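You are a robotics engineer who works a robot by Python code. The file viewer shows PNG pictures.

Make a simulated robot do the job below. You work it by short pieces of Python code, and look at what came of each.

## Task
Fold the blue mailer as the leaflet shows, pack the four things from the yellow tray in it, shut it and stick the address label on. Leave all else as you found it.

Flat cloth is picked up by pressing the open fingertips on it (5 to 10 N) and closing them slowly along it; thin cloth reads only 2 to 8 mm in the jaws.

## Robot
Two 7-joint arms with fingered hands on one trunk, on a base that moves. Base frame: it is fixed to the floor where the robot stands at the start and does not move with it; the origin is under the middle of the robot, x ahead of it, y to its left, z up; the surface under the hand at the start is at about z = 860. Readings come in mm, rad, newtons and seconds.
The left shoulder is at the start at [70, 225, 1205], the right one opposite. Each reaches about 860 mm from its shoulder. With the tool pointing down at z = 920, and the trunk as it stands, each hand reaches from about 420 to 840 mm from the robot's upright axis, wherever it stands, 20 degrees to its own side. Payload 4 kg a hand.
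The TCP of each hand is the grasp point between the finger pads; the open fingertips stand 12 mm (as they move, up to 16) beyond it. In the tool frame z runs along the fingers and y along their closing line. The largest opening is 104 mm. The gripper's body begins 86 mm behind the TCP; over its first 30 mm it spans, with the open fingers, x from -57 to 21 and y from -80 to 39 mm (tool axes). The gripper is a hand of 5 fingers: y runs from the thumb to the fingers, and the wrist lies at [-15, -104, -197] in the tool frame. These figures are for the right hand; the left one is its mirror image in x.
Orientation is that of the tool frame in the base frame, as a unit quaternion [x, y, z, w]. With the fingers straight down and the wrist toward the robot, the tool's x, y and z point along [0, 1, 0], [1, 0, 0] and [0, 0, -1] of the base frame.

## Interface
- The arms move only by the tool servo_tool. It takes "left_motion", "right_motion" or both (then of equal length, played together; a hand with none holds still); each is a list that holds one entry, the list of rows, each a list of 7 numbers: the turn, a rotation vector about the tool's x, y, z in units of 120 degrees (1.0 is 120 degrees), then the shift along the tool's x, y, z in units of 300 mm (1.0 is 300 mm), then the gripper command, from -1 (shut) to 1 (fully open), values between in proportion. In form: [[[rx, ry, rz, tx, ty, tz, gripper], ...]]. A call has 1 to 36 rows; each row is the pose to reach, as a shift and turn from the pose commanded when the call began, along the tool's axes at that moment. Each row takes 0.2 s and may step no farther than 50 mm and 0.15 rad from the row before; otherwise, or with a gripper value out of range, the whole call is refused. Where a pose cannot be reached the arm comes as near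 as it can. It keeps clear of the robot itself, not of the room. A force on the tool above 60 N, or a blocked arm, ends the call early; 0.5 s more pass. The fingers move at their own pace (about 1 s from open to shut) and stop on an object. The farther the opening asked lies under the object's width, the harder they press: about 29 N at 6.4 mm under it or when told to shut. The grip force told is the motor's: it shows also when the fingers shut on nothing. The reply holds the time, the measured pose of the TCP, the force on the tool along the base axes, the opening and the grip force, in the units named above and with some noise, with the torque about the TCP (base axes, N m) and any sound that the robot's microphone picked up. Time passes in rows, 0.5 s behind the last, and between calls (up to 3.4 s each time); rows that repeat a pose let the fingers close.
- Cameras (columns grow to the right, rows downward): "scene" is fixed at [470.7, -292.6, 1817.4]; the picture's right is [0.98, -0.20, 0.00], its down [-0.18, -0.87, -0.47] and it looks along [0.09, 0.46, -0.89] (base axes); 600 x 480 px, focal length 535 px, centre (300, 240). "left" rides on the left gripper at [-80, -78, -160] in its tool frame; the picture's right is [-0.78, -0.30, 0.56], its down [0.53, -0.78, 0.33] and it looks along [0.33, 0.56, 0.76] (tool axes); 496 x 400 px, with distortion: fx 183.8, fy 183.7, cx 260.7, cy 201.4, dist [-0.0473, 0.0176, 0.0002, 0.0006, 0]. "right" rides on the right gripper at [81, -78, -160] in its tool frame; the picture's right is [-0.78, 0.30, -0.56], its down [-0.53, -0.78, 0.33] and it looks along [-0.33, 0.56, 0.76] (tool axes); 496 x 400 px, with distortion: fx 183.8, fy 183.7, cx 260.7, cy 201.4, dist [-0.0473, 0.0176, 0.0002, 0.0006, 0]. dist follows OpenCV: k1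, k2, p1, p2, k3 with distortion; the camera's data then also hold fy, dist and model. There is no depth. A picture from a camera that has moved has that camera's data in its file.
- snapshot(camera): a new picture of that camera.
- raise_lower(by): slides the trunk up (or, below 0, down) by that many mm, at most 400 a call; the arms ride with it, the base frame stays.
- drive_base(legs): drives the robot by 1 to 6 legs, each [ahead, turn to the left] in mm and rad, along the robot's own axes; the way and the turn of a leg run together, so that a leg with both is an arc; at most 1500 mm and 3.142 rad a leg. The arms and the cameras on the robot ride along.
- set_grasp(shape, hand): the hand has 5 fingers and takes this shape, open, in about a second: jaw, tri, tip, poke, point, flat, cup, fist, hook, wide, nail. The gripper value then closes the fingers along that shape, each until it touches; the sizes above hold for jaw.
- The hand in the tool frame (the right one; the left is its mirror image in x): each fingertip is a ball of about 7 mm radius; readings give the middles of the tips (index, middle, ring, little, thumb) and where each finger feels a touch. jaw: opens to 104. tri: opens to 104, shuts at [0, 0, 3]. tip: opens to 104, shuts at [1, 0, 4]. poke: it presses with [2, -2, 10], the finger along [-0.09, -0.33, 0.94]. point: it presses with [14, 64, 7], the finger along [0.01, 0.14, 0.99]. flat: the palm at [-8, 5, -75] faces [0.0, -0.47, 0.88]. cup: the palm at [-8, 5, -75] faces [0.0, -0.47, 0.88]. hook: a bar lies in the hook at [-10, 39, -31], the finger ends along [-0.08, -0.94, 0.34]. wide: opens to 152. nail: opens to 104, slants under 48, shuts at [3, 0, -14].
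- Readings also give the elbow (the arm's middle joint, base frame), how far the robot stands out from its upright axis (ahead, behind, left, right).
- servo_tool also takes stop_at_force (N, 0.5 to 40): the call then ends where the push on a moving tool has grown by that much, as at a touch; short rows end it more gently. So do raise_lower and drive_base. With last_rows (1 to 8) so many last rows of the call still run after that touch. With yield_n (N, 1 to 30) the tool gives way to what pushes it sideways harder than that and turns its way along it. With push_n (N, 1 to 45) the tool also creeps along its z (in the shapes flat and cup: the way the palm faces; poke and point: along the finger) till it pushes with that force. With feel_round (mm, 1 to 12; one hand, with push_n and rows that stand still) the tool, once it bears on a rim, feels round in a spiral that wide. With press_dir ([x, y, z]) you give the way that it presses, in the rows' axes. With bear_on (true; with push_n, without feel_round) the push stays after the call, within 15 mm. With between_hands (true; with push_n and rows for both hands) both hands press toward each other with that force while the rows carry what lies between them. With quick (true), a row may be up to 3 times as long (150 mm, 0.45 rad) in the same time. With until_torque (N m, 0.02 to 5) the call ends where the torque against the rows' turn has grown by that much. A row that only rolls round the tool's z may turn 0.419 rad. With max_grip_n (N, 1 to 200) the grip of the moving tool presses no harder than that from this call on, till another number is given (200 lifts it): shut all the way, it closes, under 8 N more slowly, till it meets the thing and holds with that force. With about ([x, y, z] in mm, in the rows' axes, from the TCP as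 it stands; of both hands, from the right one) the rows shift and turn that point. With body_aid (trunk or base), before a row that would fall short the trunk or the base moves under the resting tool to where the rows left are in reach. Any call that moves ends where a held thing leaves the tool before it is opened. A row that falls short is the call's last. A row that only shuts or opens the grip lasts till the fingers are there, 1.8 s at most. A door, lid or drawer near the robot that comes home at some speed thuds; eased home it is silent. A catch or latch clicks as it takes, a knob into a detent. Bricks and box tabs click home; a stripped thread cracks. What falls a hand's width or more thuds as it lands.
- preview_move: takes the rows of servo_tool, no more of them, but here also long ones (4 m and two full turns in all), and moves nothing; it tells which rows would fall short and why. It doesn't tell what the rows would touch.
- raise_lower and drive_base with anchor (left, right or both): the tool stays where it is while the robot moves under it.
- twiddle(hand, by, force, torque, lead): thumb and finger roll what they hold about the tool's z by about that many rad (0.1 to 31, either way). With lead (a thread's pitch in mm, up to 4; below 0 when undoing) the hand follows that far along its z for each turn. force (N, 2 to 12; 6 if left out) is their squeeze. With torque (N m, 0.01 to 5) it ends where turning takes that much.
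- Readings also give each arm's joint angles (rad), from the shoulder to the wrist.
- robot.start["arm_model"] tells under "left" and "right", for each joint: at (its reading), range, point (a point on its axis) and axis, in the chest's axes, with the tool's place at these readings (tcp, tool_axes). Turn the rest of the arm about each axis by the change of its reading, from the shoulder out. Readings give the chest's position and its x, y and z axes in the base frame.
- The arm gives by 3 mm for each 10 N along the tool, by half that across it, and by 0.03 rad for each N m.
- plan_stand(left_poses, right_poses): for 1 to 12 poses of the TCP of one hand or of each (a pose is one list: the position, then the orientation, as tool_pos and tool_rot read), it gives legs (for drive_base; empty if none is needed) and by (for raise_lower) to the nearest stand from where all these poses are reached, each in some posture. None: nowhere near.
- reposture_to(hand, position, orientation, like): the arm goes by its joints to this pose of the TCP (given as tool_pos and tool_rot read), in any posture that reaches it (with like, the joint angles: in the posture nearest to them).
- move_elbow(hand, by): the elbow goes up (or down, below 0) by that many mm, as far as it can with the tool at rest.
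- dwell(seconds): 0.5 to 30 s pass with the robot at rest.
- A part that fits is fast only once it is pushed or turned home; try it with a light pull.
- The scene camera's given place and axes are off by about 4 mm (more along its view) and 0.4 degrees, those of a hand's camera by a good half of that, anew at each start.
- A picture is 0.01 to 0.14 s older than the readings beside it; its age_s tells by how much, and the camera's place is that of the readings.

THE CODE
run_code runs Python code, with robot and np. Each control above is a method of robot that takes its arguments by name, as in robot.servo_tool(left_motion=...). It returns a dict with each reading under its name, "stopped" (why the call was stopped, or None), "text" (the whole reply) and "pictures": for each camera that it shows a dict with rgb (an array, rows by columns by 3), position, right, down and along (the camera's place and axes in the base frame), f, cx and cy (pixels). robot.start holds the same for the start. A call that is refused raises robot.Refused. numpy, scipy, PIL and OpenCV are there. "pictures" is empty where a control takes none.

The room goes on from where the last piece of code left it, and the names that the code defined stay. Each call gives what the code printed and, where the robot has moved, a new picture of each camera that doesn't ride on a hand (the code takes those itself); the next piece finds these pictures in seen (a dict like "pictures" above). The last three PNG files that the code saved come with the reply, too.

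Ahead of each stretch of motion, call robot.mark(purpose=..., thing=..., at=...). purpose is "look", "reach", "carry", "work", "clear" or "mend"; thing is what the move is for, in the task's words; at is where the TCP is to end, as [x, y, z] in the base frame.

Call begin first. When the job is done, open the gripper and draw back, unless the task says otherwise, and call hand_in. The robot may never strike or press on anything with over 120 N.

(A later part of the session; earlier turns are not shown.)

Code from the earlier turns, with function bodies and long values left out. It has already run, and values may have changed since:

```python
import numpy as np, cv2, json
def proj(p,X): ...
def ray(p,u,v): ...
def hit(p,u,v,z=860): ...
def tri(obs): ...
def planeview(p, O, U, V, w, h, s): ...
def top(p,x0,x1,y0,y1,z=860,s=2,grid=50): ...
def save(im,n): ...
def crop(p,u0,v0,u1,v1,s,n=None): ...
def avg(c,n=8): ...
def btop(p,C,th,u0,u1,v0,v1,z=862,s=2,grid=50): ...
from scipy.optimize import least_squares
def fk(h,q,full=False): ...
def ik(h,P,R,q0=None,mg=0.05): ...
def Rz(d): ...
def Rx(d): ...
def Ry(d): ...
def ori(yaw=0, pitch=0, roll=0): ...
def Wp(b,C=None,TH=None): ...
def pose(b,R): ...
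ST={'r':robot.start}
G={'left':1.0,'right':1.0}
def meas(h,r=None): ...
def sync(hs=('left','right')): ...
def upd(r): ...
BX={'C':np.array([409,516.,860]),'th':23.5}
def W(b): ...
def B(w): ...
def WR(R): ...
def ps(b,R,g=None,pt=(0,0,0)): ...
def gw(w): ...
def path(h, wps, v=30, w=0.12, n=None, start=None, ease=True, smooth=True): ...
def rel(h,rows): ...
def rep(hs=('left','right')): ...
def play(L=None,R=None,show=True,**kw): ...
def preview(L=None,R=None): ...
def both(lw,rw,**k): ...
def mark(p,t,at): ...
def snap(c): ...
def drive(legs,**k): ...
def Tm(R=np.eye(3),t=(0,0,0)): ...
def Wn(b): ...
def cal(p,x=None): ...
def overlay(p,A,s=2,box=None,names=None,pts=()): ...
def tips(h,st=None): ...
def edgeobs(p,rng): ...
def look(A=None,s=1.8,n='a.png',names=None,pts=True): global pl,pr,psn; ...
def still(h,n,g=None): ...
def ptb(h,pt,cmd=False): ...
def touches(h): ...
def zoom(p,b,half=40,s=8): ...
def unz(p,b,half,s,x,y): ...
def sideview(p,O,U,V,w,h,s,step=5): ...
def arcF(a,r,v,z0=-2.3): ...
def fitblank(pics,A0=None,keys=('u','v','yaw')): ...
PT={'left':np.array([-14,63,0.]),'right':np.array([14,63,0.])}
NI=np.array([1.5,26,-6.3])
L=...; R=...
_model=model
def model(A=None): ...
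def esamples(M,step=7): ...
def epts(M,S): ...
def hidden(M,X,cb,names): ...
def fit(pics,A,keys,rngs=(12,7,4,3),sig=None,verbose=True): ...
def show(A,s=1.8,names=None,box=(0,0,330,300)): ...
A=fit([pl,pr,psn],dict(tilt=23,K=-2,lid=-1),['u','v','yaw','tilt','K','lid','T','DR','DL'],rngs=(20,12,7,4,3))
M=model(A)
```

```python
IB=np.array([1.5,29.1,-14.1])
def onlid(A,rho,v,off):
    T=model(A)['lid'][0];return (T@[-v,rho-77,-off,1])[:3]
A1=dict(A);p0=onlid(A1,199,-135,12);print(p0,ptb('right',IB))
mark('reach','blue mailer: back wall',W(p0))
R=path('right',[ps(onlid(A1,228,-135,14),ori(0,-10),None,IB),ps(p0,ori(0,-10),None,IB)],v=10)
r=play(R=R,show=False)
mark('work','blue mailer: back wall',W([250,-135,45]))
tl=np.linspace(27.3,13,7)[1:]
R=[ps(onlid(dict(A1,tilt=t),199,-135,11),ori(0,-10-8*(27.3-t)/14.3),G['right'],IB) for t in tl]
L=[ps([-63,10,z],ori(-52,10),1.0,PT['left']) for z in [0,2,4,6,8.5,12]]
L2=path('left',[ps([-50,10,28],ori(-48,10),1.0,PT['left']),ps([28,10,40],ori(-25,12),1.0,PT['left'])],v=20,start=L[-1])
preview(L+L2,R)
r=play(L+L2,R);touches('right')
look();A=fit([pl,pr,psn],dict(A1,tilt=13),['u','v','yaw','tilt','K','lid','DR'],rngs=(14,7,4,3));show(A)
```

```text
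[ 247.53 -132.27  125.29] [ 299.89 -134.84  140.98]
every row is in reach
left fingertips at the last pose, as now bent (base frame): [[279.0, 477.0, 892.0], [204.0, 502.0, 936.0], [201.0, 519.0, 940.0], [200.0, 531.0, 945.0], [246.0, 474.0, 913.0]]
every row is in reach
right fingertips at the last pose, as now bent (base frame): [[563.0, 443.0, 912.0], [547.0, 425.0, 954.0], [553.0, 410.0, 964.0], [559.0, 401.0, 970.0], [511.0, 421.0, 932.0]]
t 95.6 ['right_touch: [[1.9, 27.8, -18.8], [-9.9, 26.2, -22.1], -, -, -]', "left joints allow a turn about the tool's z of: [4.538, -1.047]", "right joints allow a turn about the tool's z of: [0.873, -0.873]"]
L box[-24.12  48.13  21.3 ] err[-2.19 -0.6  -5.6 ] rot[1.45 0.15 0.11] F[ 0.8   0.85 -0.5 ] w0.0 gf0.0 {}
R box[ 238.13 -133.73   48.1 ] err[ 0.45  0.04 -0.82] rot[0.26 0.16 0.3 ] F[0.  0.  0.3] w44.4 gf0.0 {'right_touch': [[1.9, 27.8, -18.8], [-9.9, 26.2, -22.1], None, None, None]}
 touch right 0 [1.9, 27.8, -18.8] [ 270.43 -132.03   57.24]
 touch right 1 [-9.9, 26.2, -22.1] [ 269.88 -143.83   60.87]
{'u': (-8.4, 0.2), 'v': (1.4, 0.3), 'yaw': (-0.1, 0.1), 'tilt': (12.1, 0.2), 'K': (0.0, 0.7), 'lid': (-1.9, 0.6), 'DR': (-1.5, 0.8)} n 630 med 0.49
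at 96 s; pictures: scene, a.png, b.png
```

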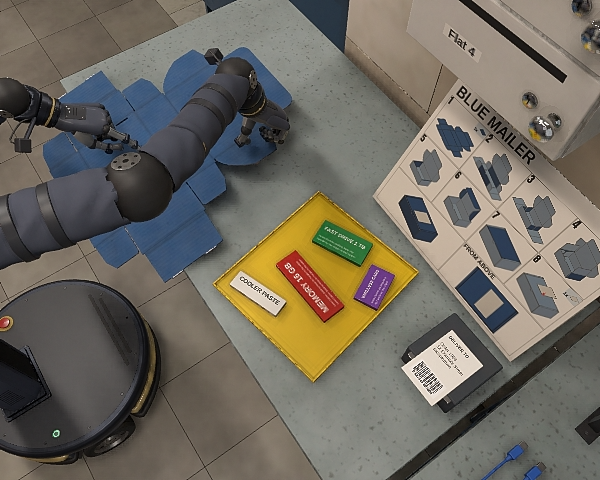

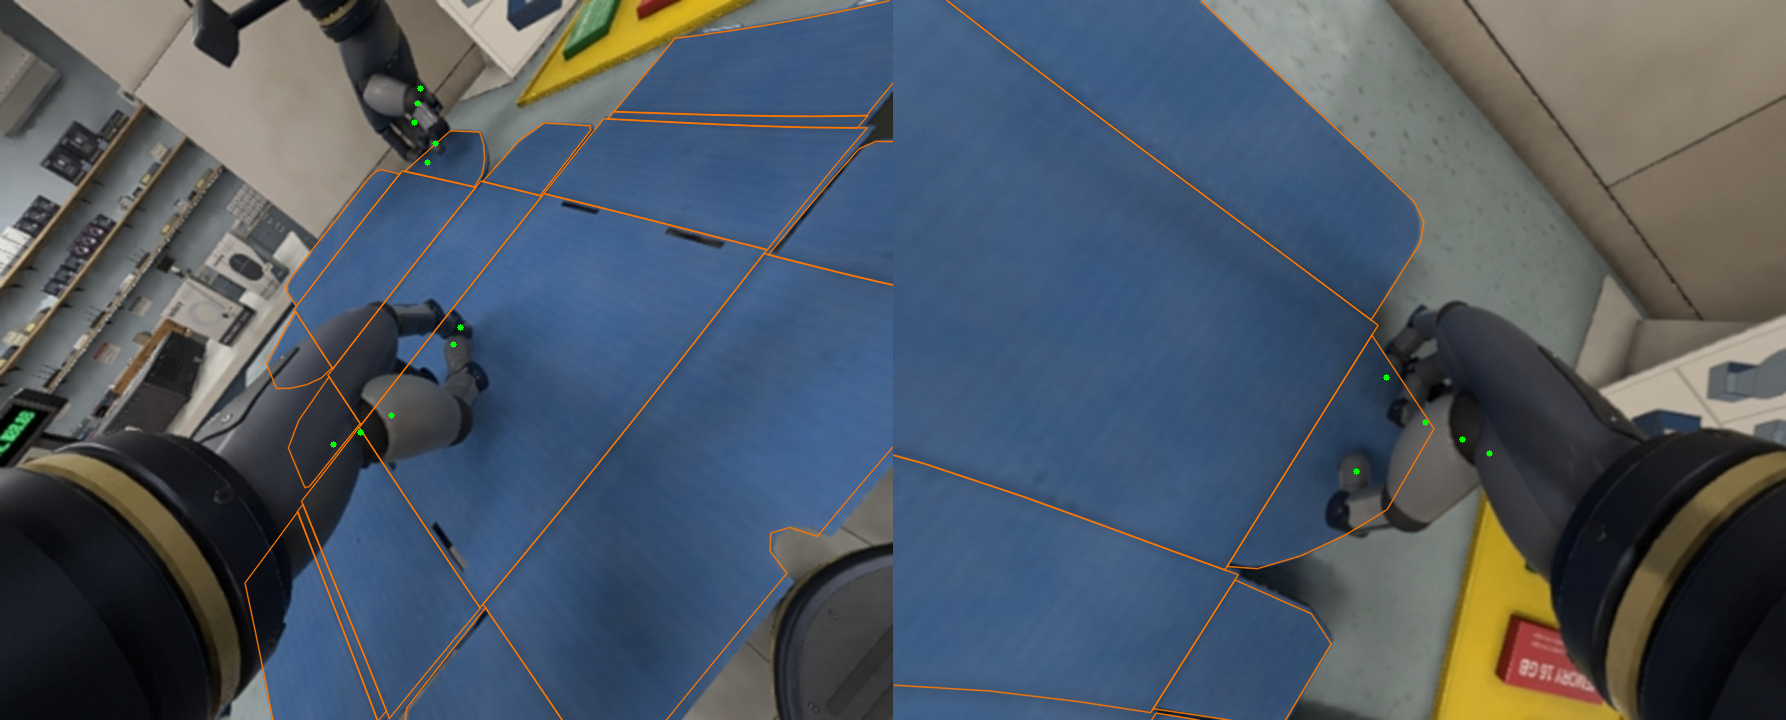

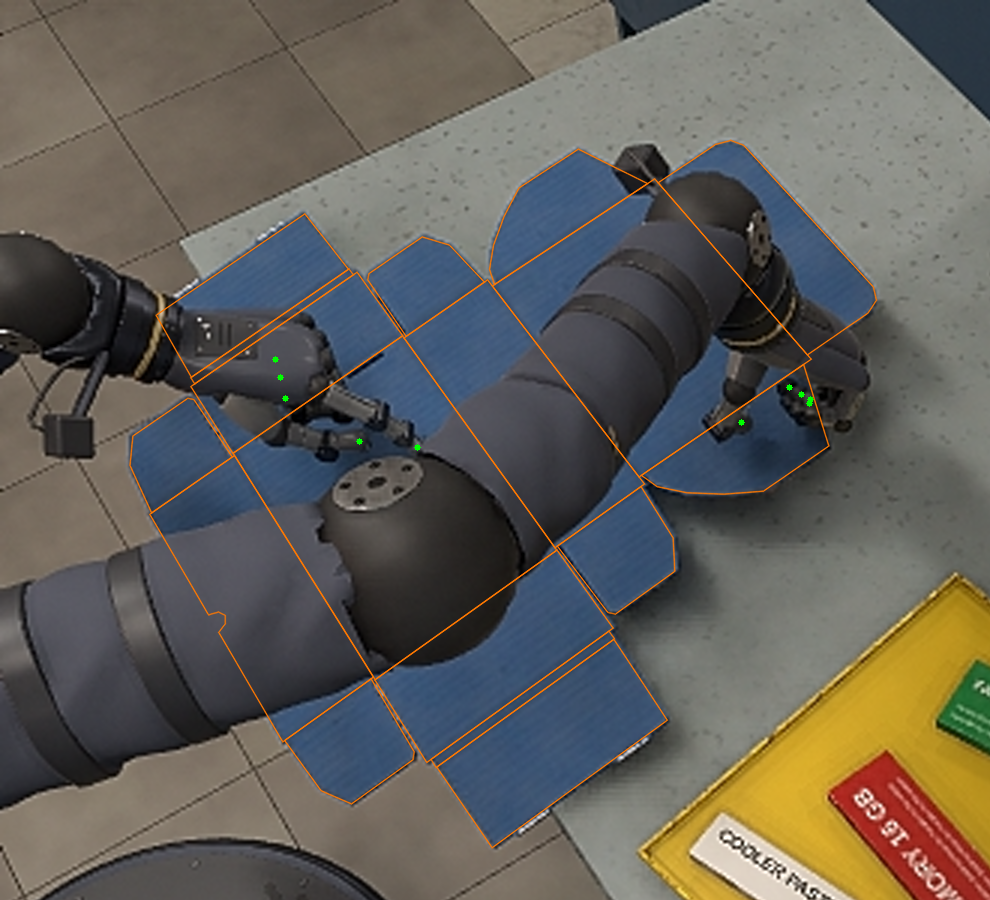

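```python
c=ptb('right',IB,True);print(c)
mark('work','blue mailer: back wall',W([30,10,7]))
L=path('left',[ps([29,10,22],ori(-25,12),1.0,PT['left']),ps([30,10,7.5],ori(-25,12),1.0,PT['left'])],v=4)
R=path('right',[ps(c+[-3,0,0],ori(0,-16),None,IB)],n=len(L))
r=play(L,R,show=False)
r=play(L=still('left',6),push_n=16,bear_on=True);touches('left');touches('right');print(ptb('left',PT['left']),r['left_fingertips'])
look();A=fit([pl,pr,psn],dict(A,tilt=0,K=17),['u','v','yaw','tilt','K','lid','DR'],rngs=(14,7,4,3));show(A)
```

```text
[ 269.71 -132.27   53.34]
t 100.2 ['left_mean force: [-1.84, 0.96, 13.47]', 'left_still pressing with: 16', 'left_touch: [[-13.4, 63.0, 2.2], -, -, -, -]', 'right_mean force: [0.36, 0.69, -1.04]', 'right_touch: [[0.2, 26.1, -19.0], [-10.3, 24.9, -22.0], -, -, -]', "left joints allow a turn about the tool's z of: [4.887, -0.873]"]
L box[-22.19  48.07  -8.7 ] err[0. 0. 0.] rot[0. 0. 0.] F[-0.81  1.66 15.  ] w0.0 gf0.1 {'left_touch': [[-13.4, 63.0, 2.2], None, None, None, None]}
R box[ 234.71 -134.33   49.  ] err[-0.14 -0.55  1.2 ] rot[0.32 0.16 0.21] F[ 0.28  0.64 -0.7 ] w43.9 gf0.0 {'right_touch': [[0.2, 26.1, -19.0], [-10.3, 24.9, -22.0], None, None, None]}
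 touch left 0 [-13.4, 63.0, 2.2] [28.11  9.62  3.35]
 touch right 0 [0.2, 26.1, -19.0] [ 265.1  -134.27   59.9 ]
 touch right 1 [-10.3, 24.9, -22.0] [ 264.75 -144.78   63.1 ]
[27.41  9.3   5.49] [[-14.6, 64.6, -0.4], [9.1, -7.3, -57.0], [24.9, -9.0, -61.8], [37.4, -9.8, -67.1], [-17.9, 31.2, -26.6]]
{'u': (-10.0, 0.1), 'v': (1.5, 0.2), 'yaw': (0.2, 0.0), 'tilt': (0.7, 0.1), 'K': (11.7, 0.5), 'lid': (7.0, 0.5), 'DR': (2.0, 0.9)} n 664 med 0.51
at 100 s; pictures: scene, a.png, b.png
```

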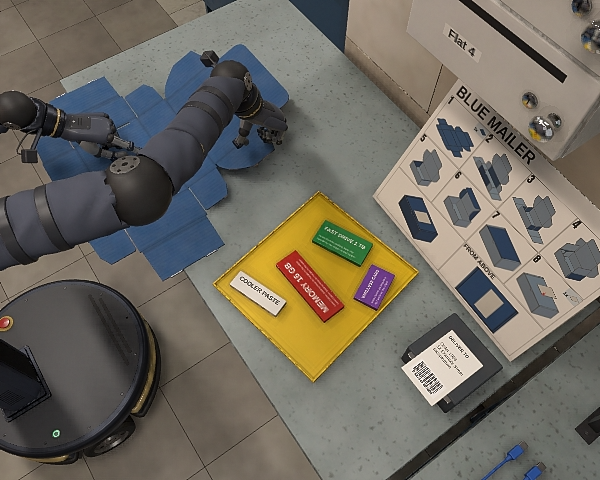

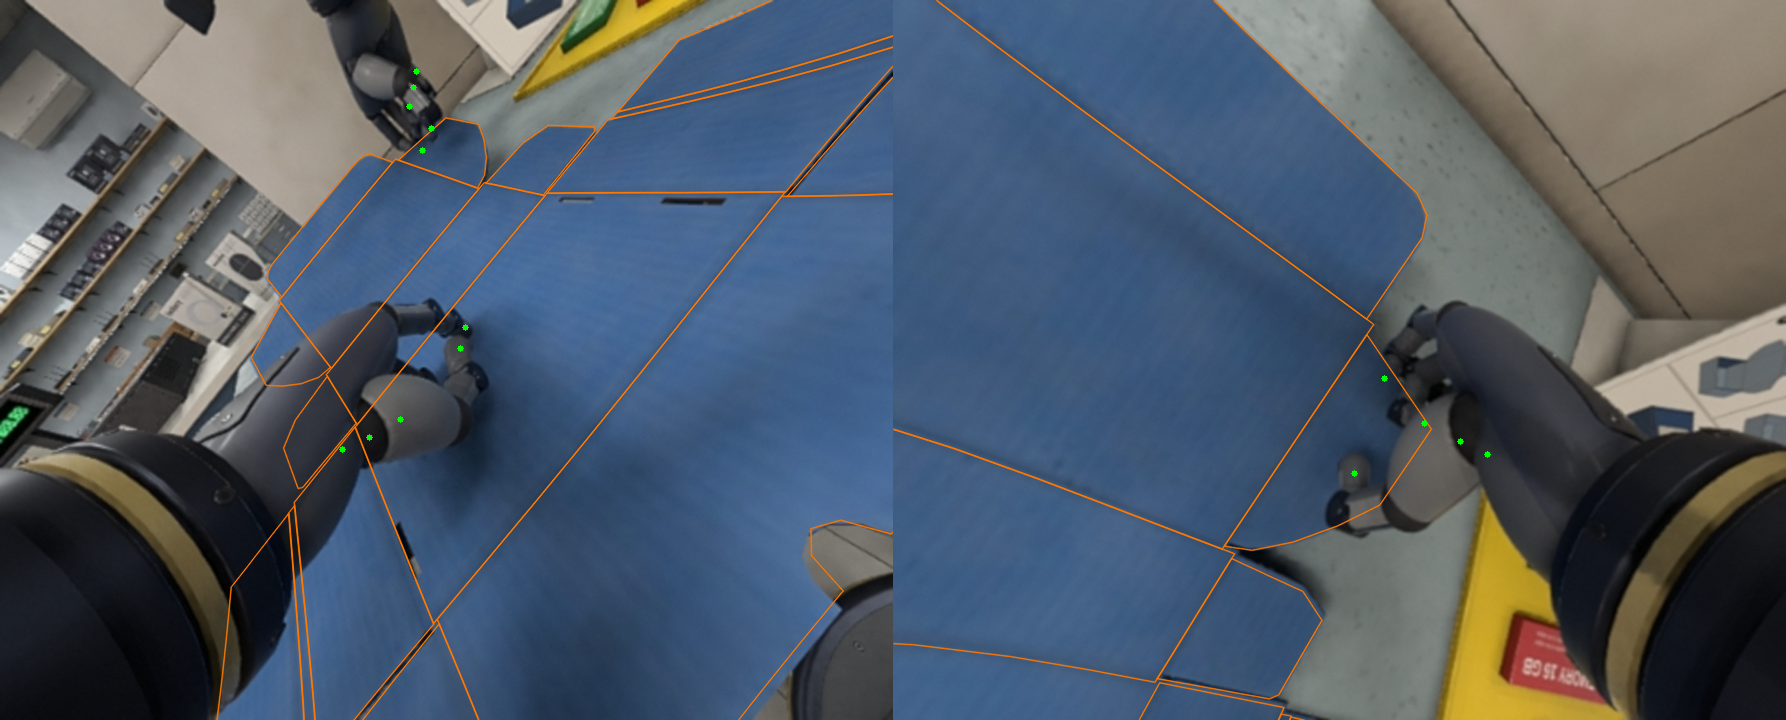

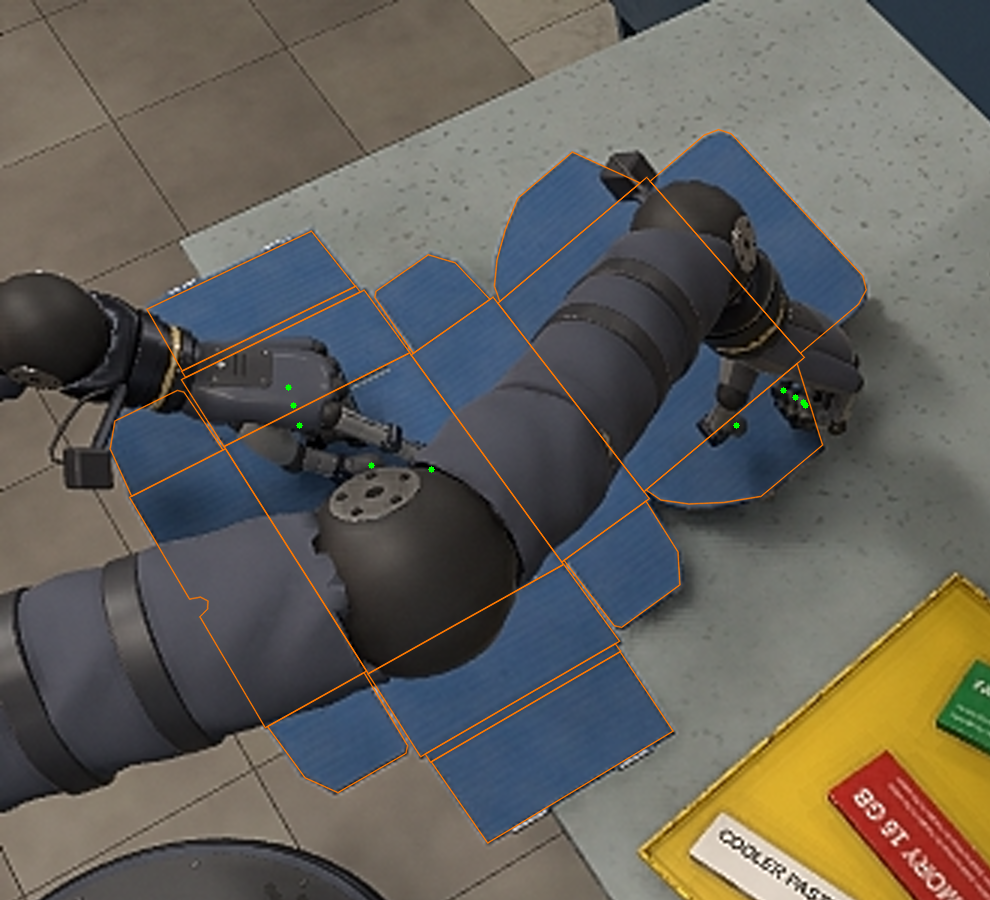

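```python
BX['C']=W([-10,1.5,0]);PV=-21
def arcK(a,r,v,h=(76.8,1.3)):
    a=np.radians(a);return [h[0]+r*np.cos(a),v,h[1]+r*np.sin(a)]
c=ptb('right',IB,True);print(c,np.hypot(c[0]-76.8,c[2]-1.3))
mark('work','blue mailer: back wall',W(arcK(65,203,-135)))
wp=[ps(arcK(a,205-2*(a-15)/50,-135.5),ori(0,-16+28*(a-15)/50),None,IB) for a in np.arange(20,66,5)]
R=path('right',wp,v=15)
preview(R=R)
r=play(R=R);touches('right')
look();A=fit([pl,pr,psn],dict(K=60,lid=12,pv=PV),['u','v','yaw','K','lid','DR','T'],rngs=(20,14,7,4,3));show(A)
```

```text
[ 276.71 -133.77   53.34] 206.57357338211153
every row is in reach
right fingertips at the last pose, as now bent (base frame): [[456.0, 395.0, 1045.0], [424.0, 371.0, 1071.0], [426.0, 354.0, 1079.0], [429.0, 343.0, 1085.0], [403.0, 372.0, 1034.0]]
t 103.3 ['left_still pressing with: 16', 'left_touch: [[-14.3, 60.7, 3.7], -, -, -, -]', 'right_touch: [[1.0, 25.0, -17.9], -, -, -, -]', "right joints allow a turn about the tool's z of: [1.745, -0.698]"]
L box[-9.84 46.21 -7.5 ] err[ 2.35 -0.36  1.2 ] rot[-0.33  0.01 -0.08] F[-0.83  1.12 17.8 ] w0.0 gf0.1 {'left_touch': [[-14.3, 60.7, 3.7], None, None, None, None]}
R box[ 138.38 -136.74  166.2 ] err[1.32 0.26 0.76] rot[-0.04  0.05  0.33] F[ 0.63 -0.82 -0.4 ] w44.6 gf0.1 {'right_touch': [[1.0, 25.0, -17.9], None, None, None, None]}
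 touch right 0 [1.0, 25.0, -17.9] [ 159.1  -135.9   188.92]
{'u': (-1.1, 0.1), 'v': (-1.0, 0.3), 'yaw': (0.4, 0.1), 'K': (57.3, 0.4), 'lid': (14.8, 0.7), 'DR': (6.5, 1.1), 'T': (-0.8, 0.9)} n 529 med 0.59
at 103 s; pictures: scene, a.png, b.png
```

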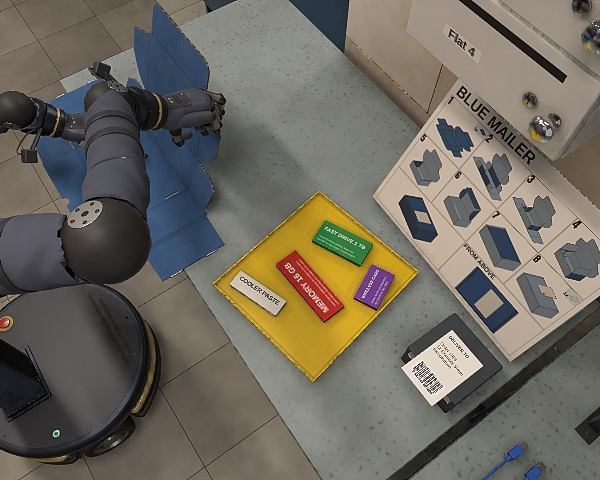

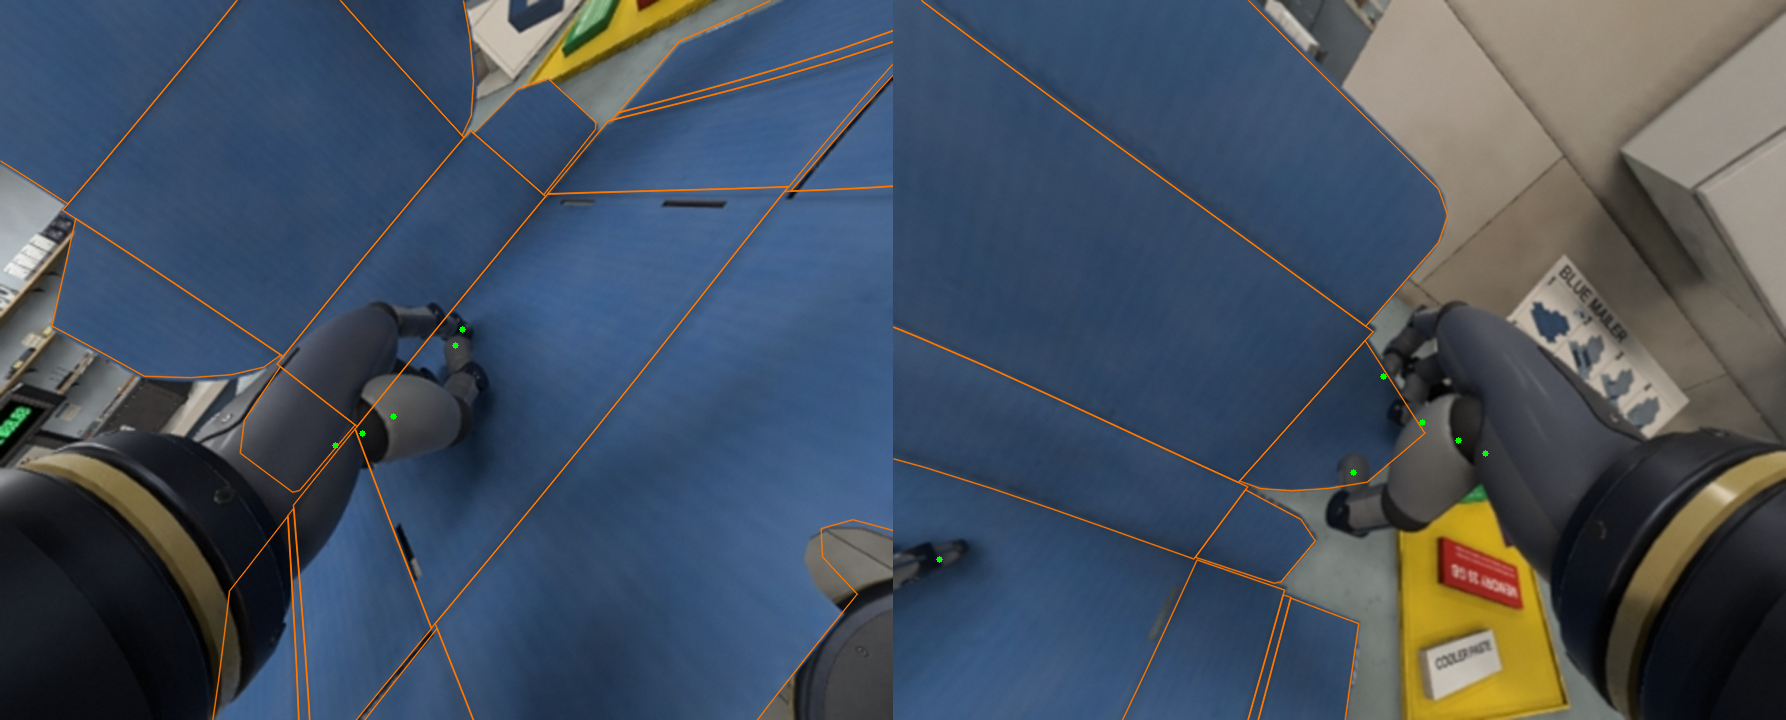

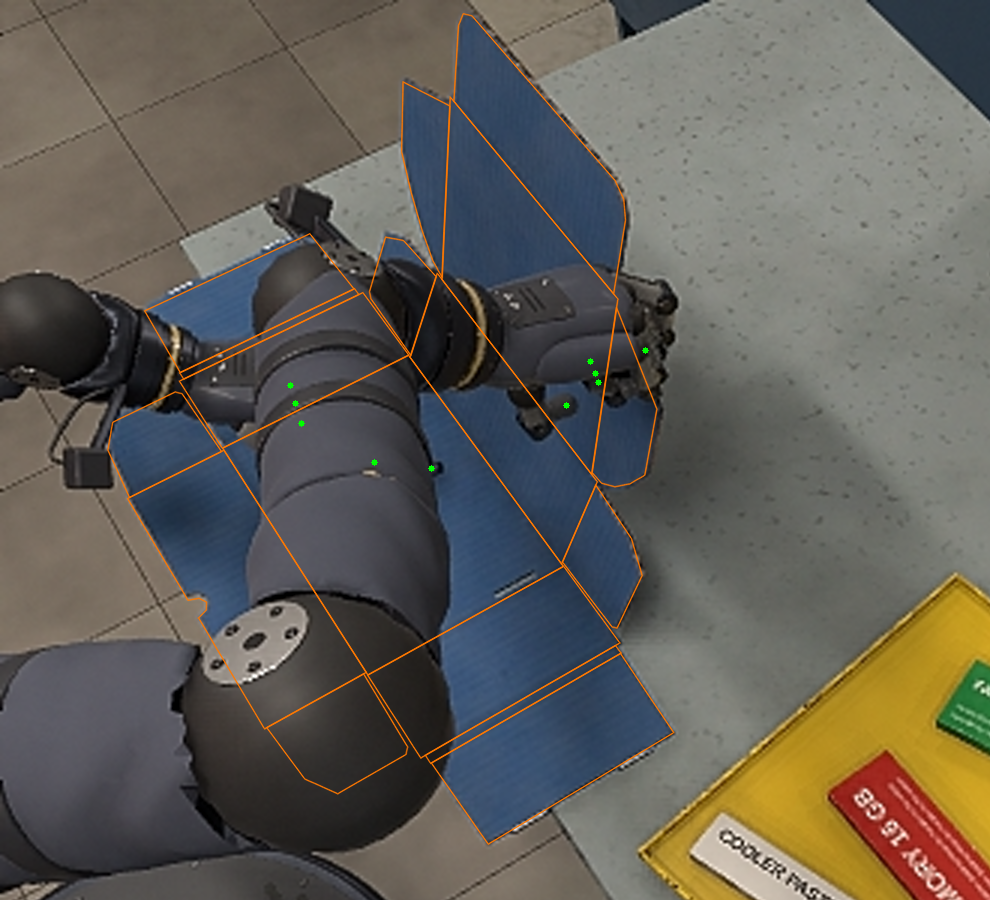

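```python
mark('work','blue mailer: back wall',W(arcK(118,202,-135)))
wp=[ps(arcK(a,202,-136),ori(0,12-32*(a-65)/53),None,IB) for a in np.linspace(70,118,9)]
R=path('right',wp,v=17)
preview(R=R)
r=play(R=R);touches('right')
look();A=fit([pl,pr,psn],dict(A,K=110,lid=15),['u','v','yaw','K','lid','DR','T'],rngs=(20,14,7,4,3));show(A)
```

```text
every row is in reach
right fingertips at the last pose, as now bent (base frame): [[291.0, 324.0, 1040.0], [276.0, 307.0, 1083.0], [283.0, 292.0, 1092.0], [288.0, 282.0, 1098.0], [240.0, 302.0, 1062.0]]
t 106.9 ['left_still pressing with: 16', 'left_touch: [[-13.9, 61.8, 4.0], -, -, -, -]', 'right_touch: [[4.9, 26.0, -6.0], -, -, -, -]', "right joints allow a turn about the tool's z of: [2.269, -4.014]"]
L box[-10.29  44.66  -7.1 ] err[ 1.9  -1.91  1.6 ] rot[-0.25 -0.07 -0.09] F[-0.34  2.   15.7 ] w96.0 gf0.0 {'left_touch': [[-13.9, 61.8, 4.0], None, None, None, None]}
R box[ -49.28 -136.38  179.2 ] err[0.92 1.12 2.84] rot[-0.07  0.11 -0.08] F[ 0.33 -0.25  0.6 ] w44.0 gf0.0 {'right_touch': [[4.9, 26.0, -6.0], None, None, None, None]}
 touch right 0 [4.9, 26.0, -6.0] [ -22.8  -131.46  175.99]
{'u': (0.5, 0.2), 'v': (-0.2, 0.4), 'yaw': (0.0, 0.1), 'K': (99.7, 0.2), 'lid': (24.3, 0.4), 'DR': (22.8, 1.1), 'T': (18.9, 1.1)} n 508 med 0.51
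at 107 s; pictures: scene, a.png, b.png
```

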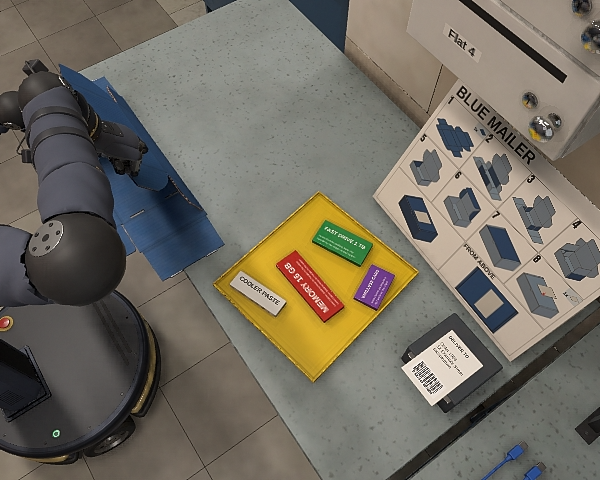

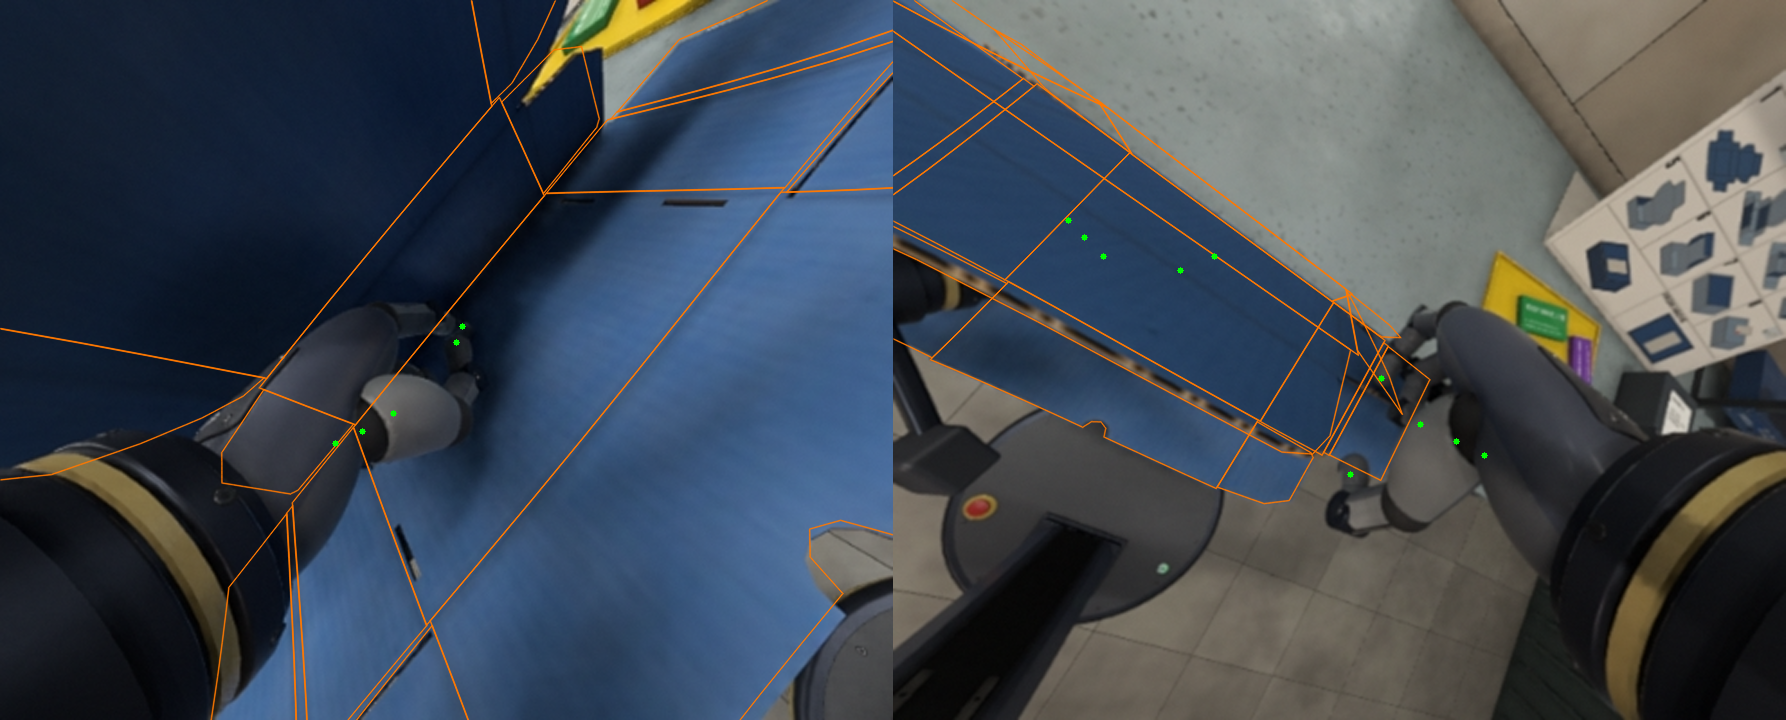

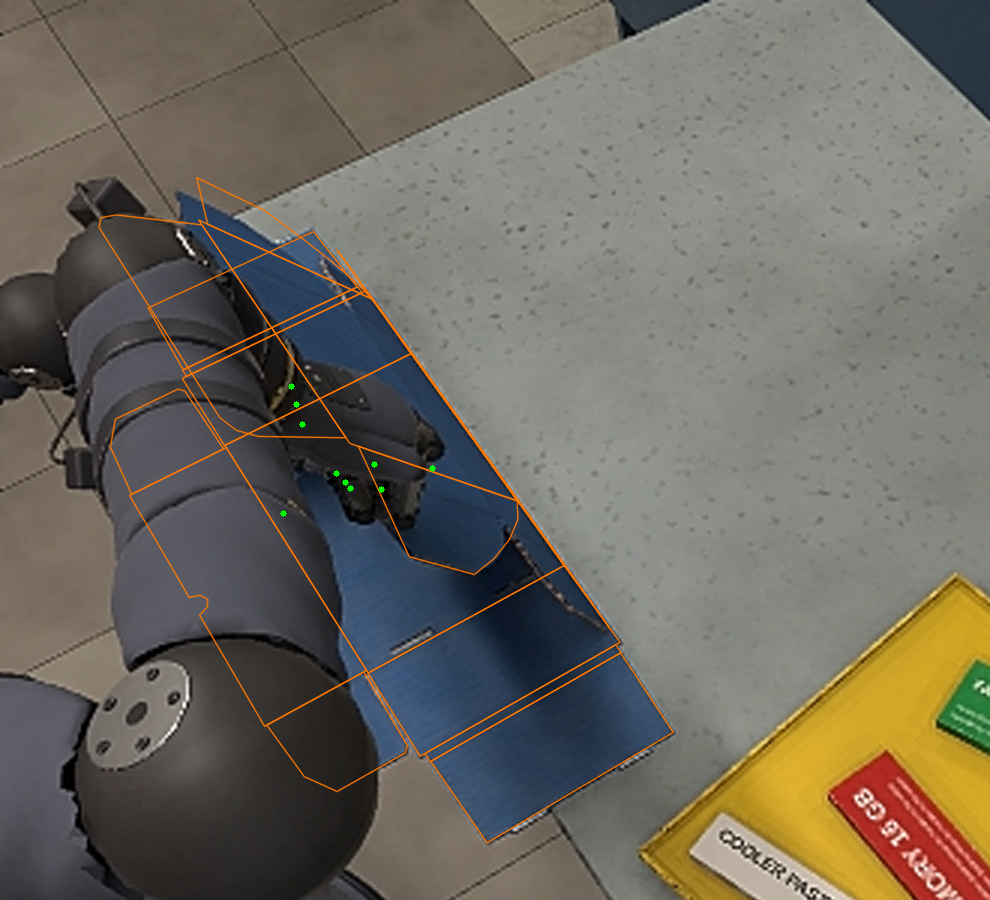

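```python
A=fit([pl,pr,psn],dict(A,K=110,lid=15,DR=6,T=0),['K','lid'],rngs=(5,4,3));sv=overlay(psn,A,3,(0,20,330,300));
mark('clear','blue mailer: back wall',W(arcK(78,202,-135)))
wp=[ps(arcK(a,202,-136),ori(0,-20+15*(118-a)/40),None,IB) for a in np.linspace(113,78,7)]
r=play(R=path('right',wp,v=17));touches('right')
look();A=fit([pl,pr,psn],dict(A,K=88,lid=0,DR=0),['u','v','yaw','K','lid','DR','T'],rngs=(14,7,4,3));show(A);save(sv,'c.png')
```

```text
{'K': (111.1, 0.1), 'lid': (13.2, 0.2)} n 619 med 0.53
t 109.4 ['left_still pressing with: 16', 'left_touch: [[-13.8, 62.4, 4.1], -, -, -, -]', "right joints allow a turn about the tool's z of: [2.443, -3.665]"]
L box[-10.36  45.01  -7.2 ] err[ 1.84 -1.55  1.5 ] rot[-0.25 -0.07 -0.09] F[-1.11  1.46 17.4 ] w0.0 gf0.0 {'left_touch': [[-13.8, 62.4, 4.1], None, None, None, None]}
R box[  90.11 -137.08  186.5 ] err[ 1.53  0.42 -0.88] rot[ 0.15 -0.09  0.11] F[ 0.18 -0.08  0.4 ] w44.4 gf0.1 {}
{'u': (-1.2, 0.2), 'v': (-2.0, 0.3), 'yaw': (0.3, 0.1), 'K': (86.4, 0.8), 'lid': (-0.6, 1.2), 'DR': (-12.6, 0.8), 'T': (-5.1, 1.4)} n 521 med 0.54
at 109 s; pictures: scene, a.png, b.png, c.png
```

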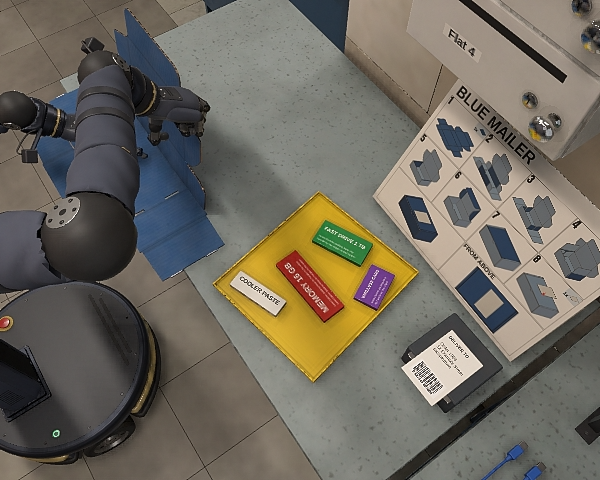

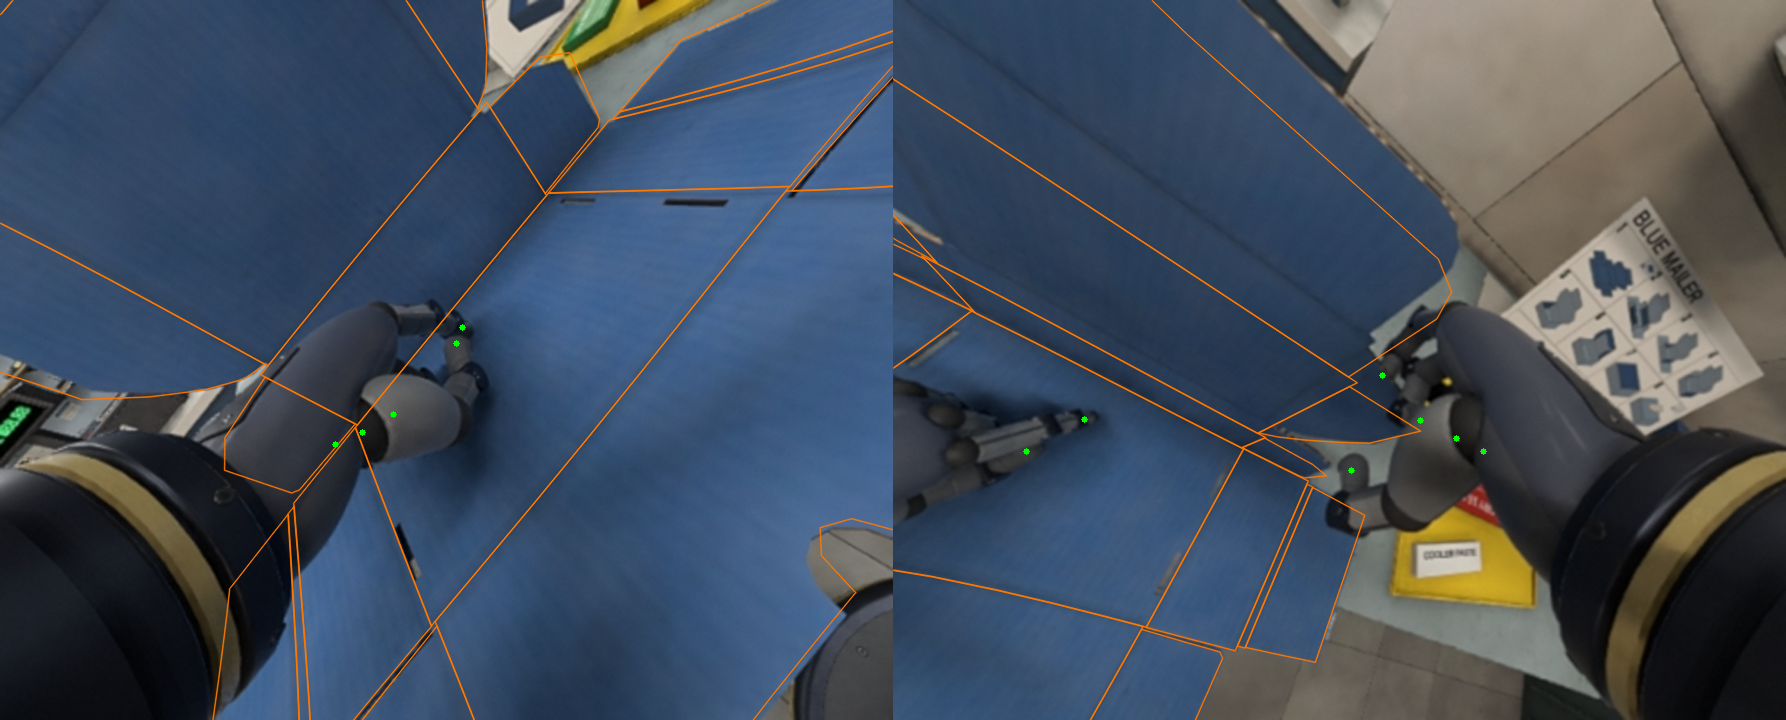

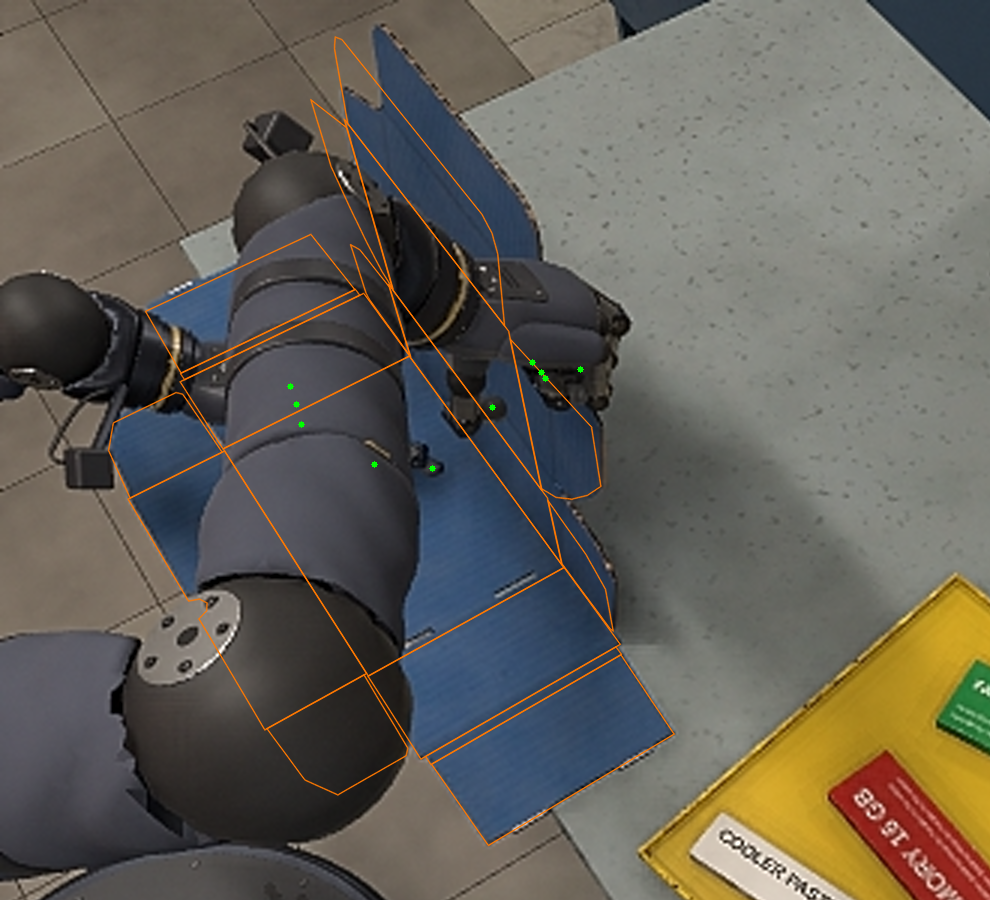

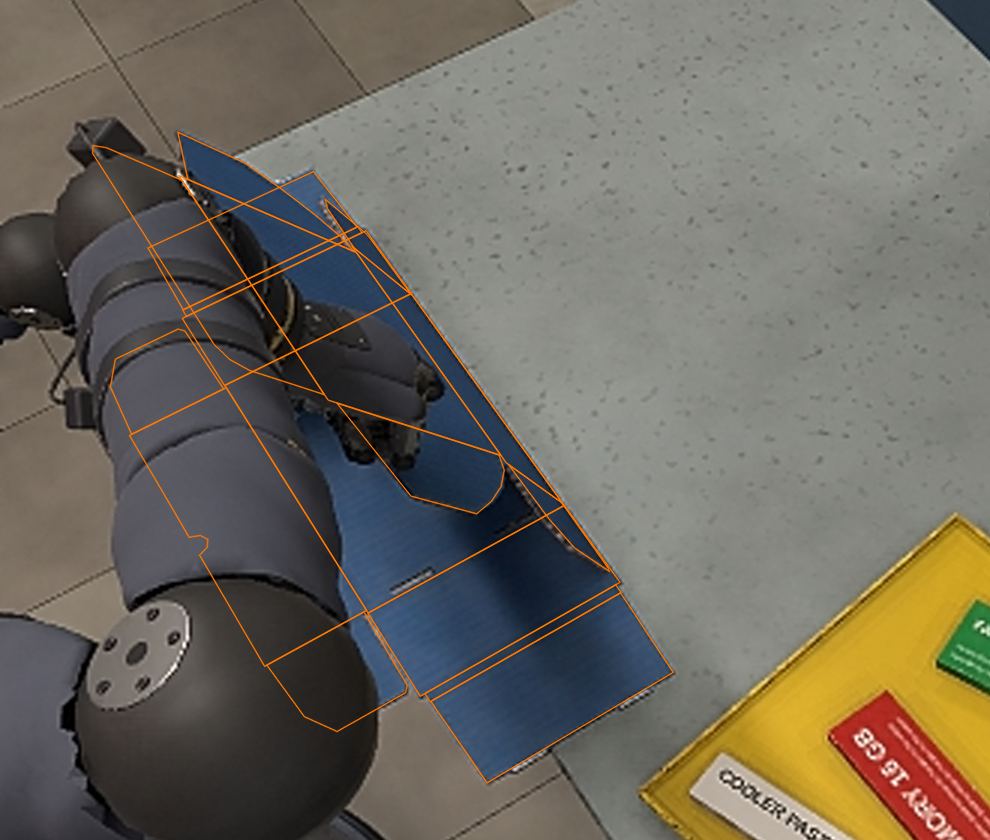

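```python
def masks(p):
    if 'mk' not in p:
        f=cv2.GaussianBlur(p['rgb'].astype(np.float32),(0,0),0.8);bl=(f[...,2]-f[...,0])/(f.sum(-1)+10);gr=(f[...,1]-f[...,0])/(f.sum(-1)+10)
        blue=(bl>0.17)&(gr>0.06);non=(bl<0.05)&(f.mean(-1)>60)
        p['mk']=blue.astype(np.float32)*1.0-non*0.8
    return p['mk']
def sil(p,M):
    q=cal(p);im=np.zeros(p['rgb'].shape[:2],np.uint8)
    for k,(T,P) in M.items():
        Q=np.concatenate([np.linspace(P[i],P[(i+1)%len(P)],3,endpoint=False) for i in range(len(P))]);Qw=Wn(Q)
        if 'dist' in q:
            d=Qw-q['position'];x=d@q['right'];y=d@q['down'];z=d@q['along'];r_=np.hypot(x,y);z=np.maximum(z,r_/2.2)
            Qw=q['position']+np.outer(x,q['right'])+np.outer(y,q['down'])+np.outer(z,q['along'])
        uv=proj(q,Qw);cv2.fillPoly(im,[np.round(uv*8).astype(np.int32)],1,8,3)
    return im
def score(pics,A):
    M=model(A);return sum(float((sil(p,M)*masks(p)).sum())*(4 if p['cam']=='scene' else 1) for p in pics)
def search(pics,A,rg,rounds=2):
    A=dict(A)
    for it in range(rounds):
        for k,(w,st) in rg.items():
            c=A.get(k,0);vs=c+np.arange(-w,w+0.01,st)/(it+1);sc=[score(pics,{**A,k:v})-0.2*abs(v-c) for v in vs];A[k]=float(vs[int(np.argmax(sc))])
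    print('search',{k:round(A[k],1) for k in rg});return A
import time;t0=time.time()
PP=lambda:[pl,pr,psn]
A=search(PP(),dict(pv=PV,K=82),dict(K=(12,1),lid=(8,1)));print(time.time()-t0)
A=fit(PP(),A,['u','v','yaw','K','lid','DR','T'],rngs=(5,4,3));show(A)
```

```text
search {'K': 80.0, 'lid': 0.5}
1.7055928707122803
{'u': (-1.3, 0.2), 'v': (-2.1, 0.3), 'yaw': (0.3, 0.1), 'K': (79.0, 0.7), 'lid': (0.9, 1.1), 'DR': (1.9, 0.8), 'T': (1.5, 1.0)} n 571 med 0.47
at 109 s; pictures: a.png, b.png
```

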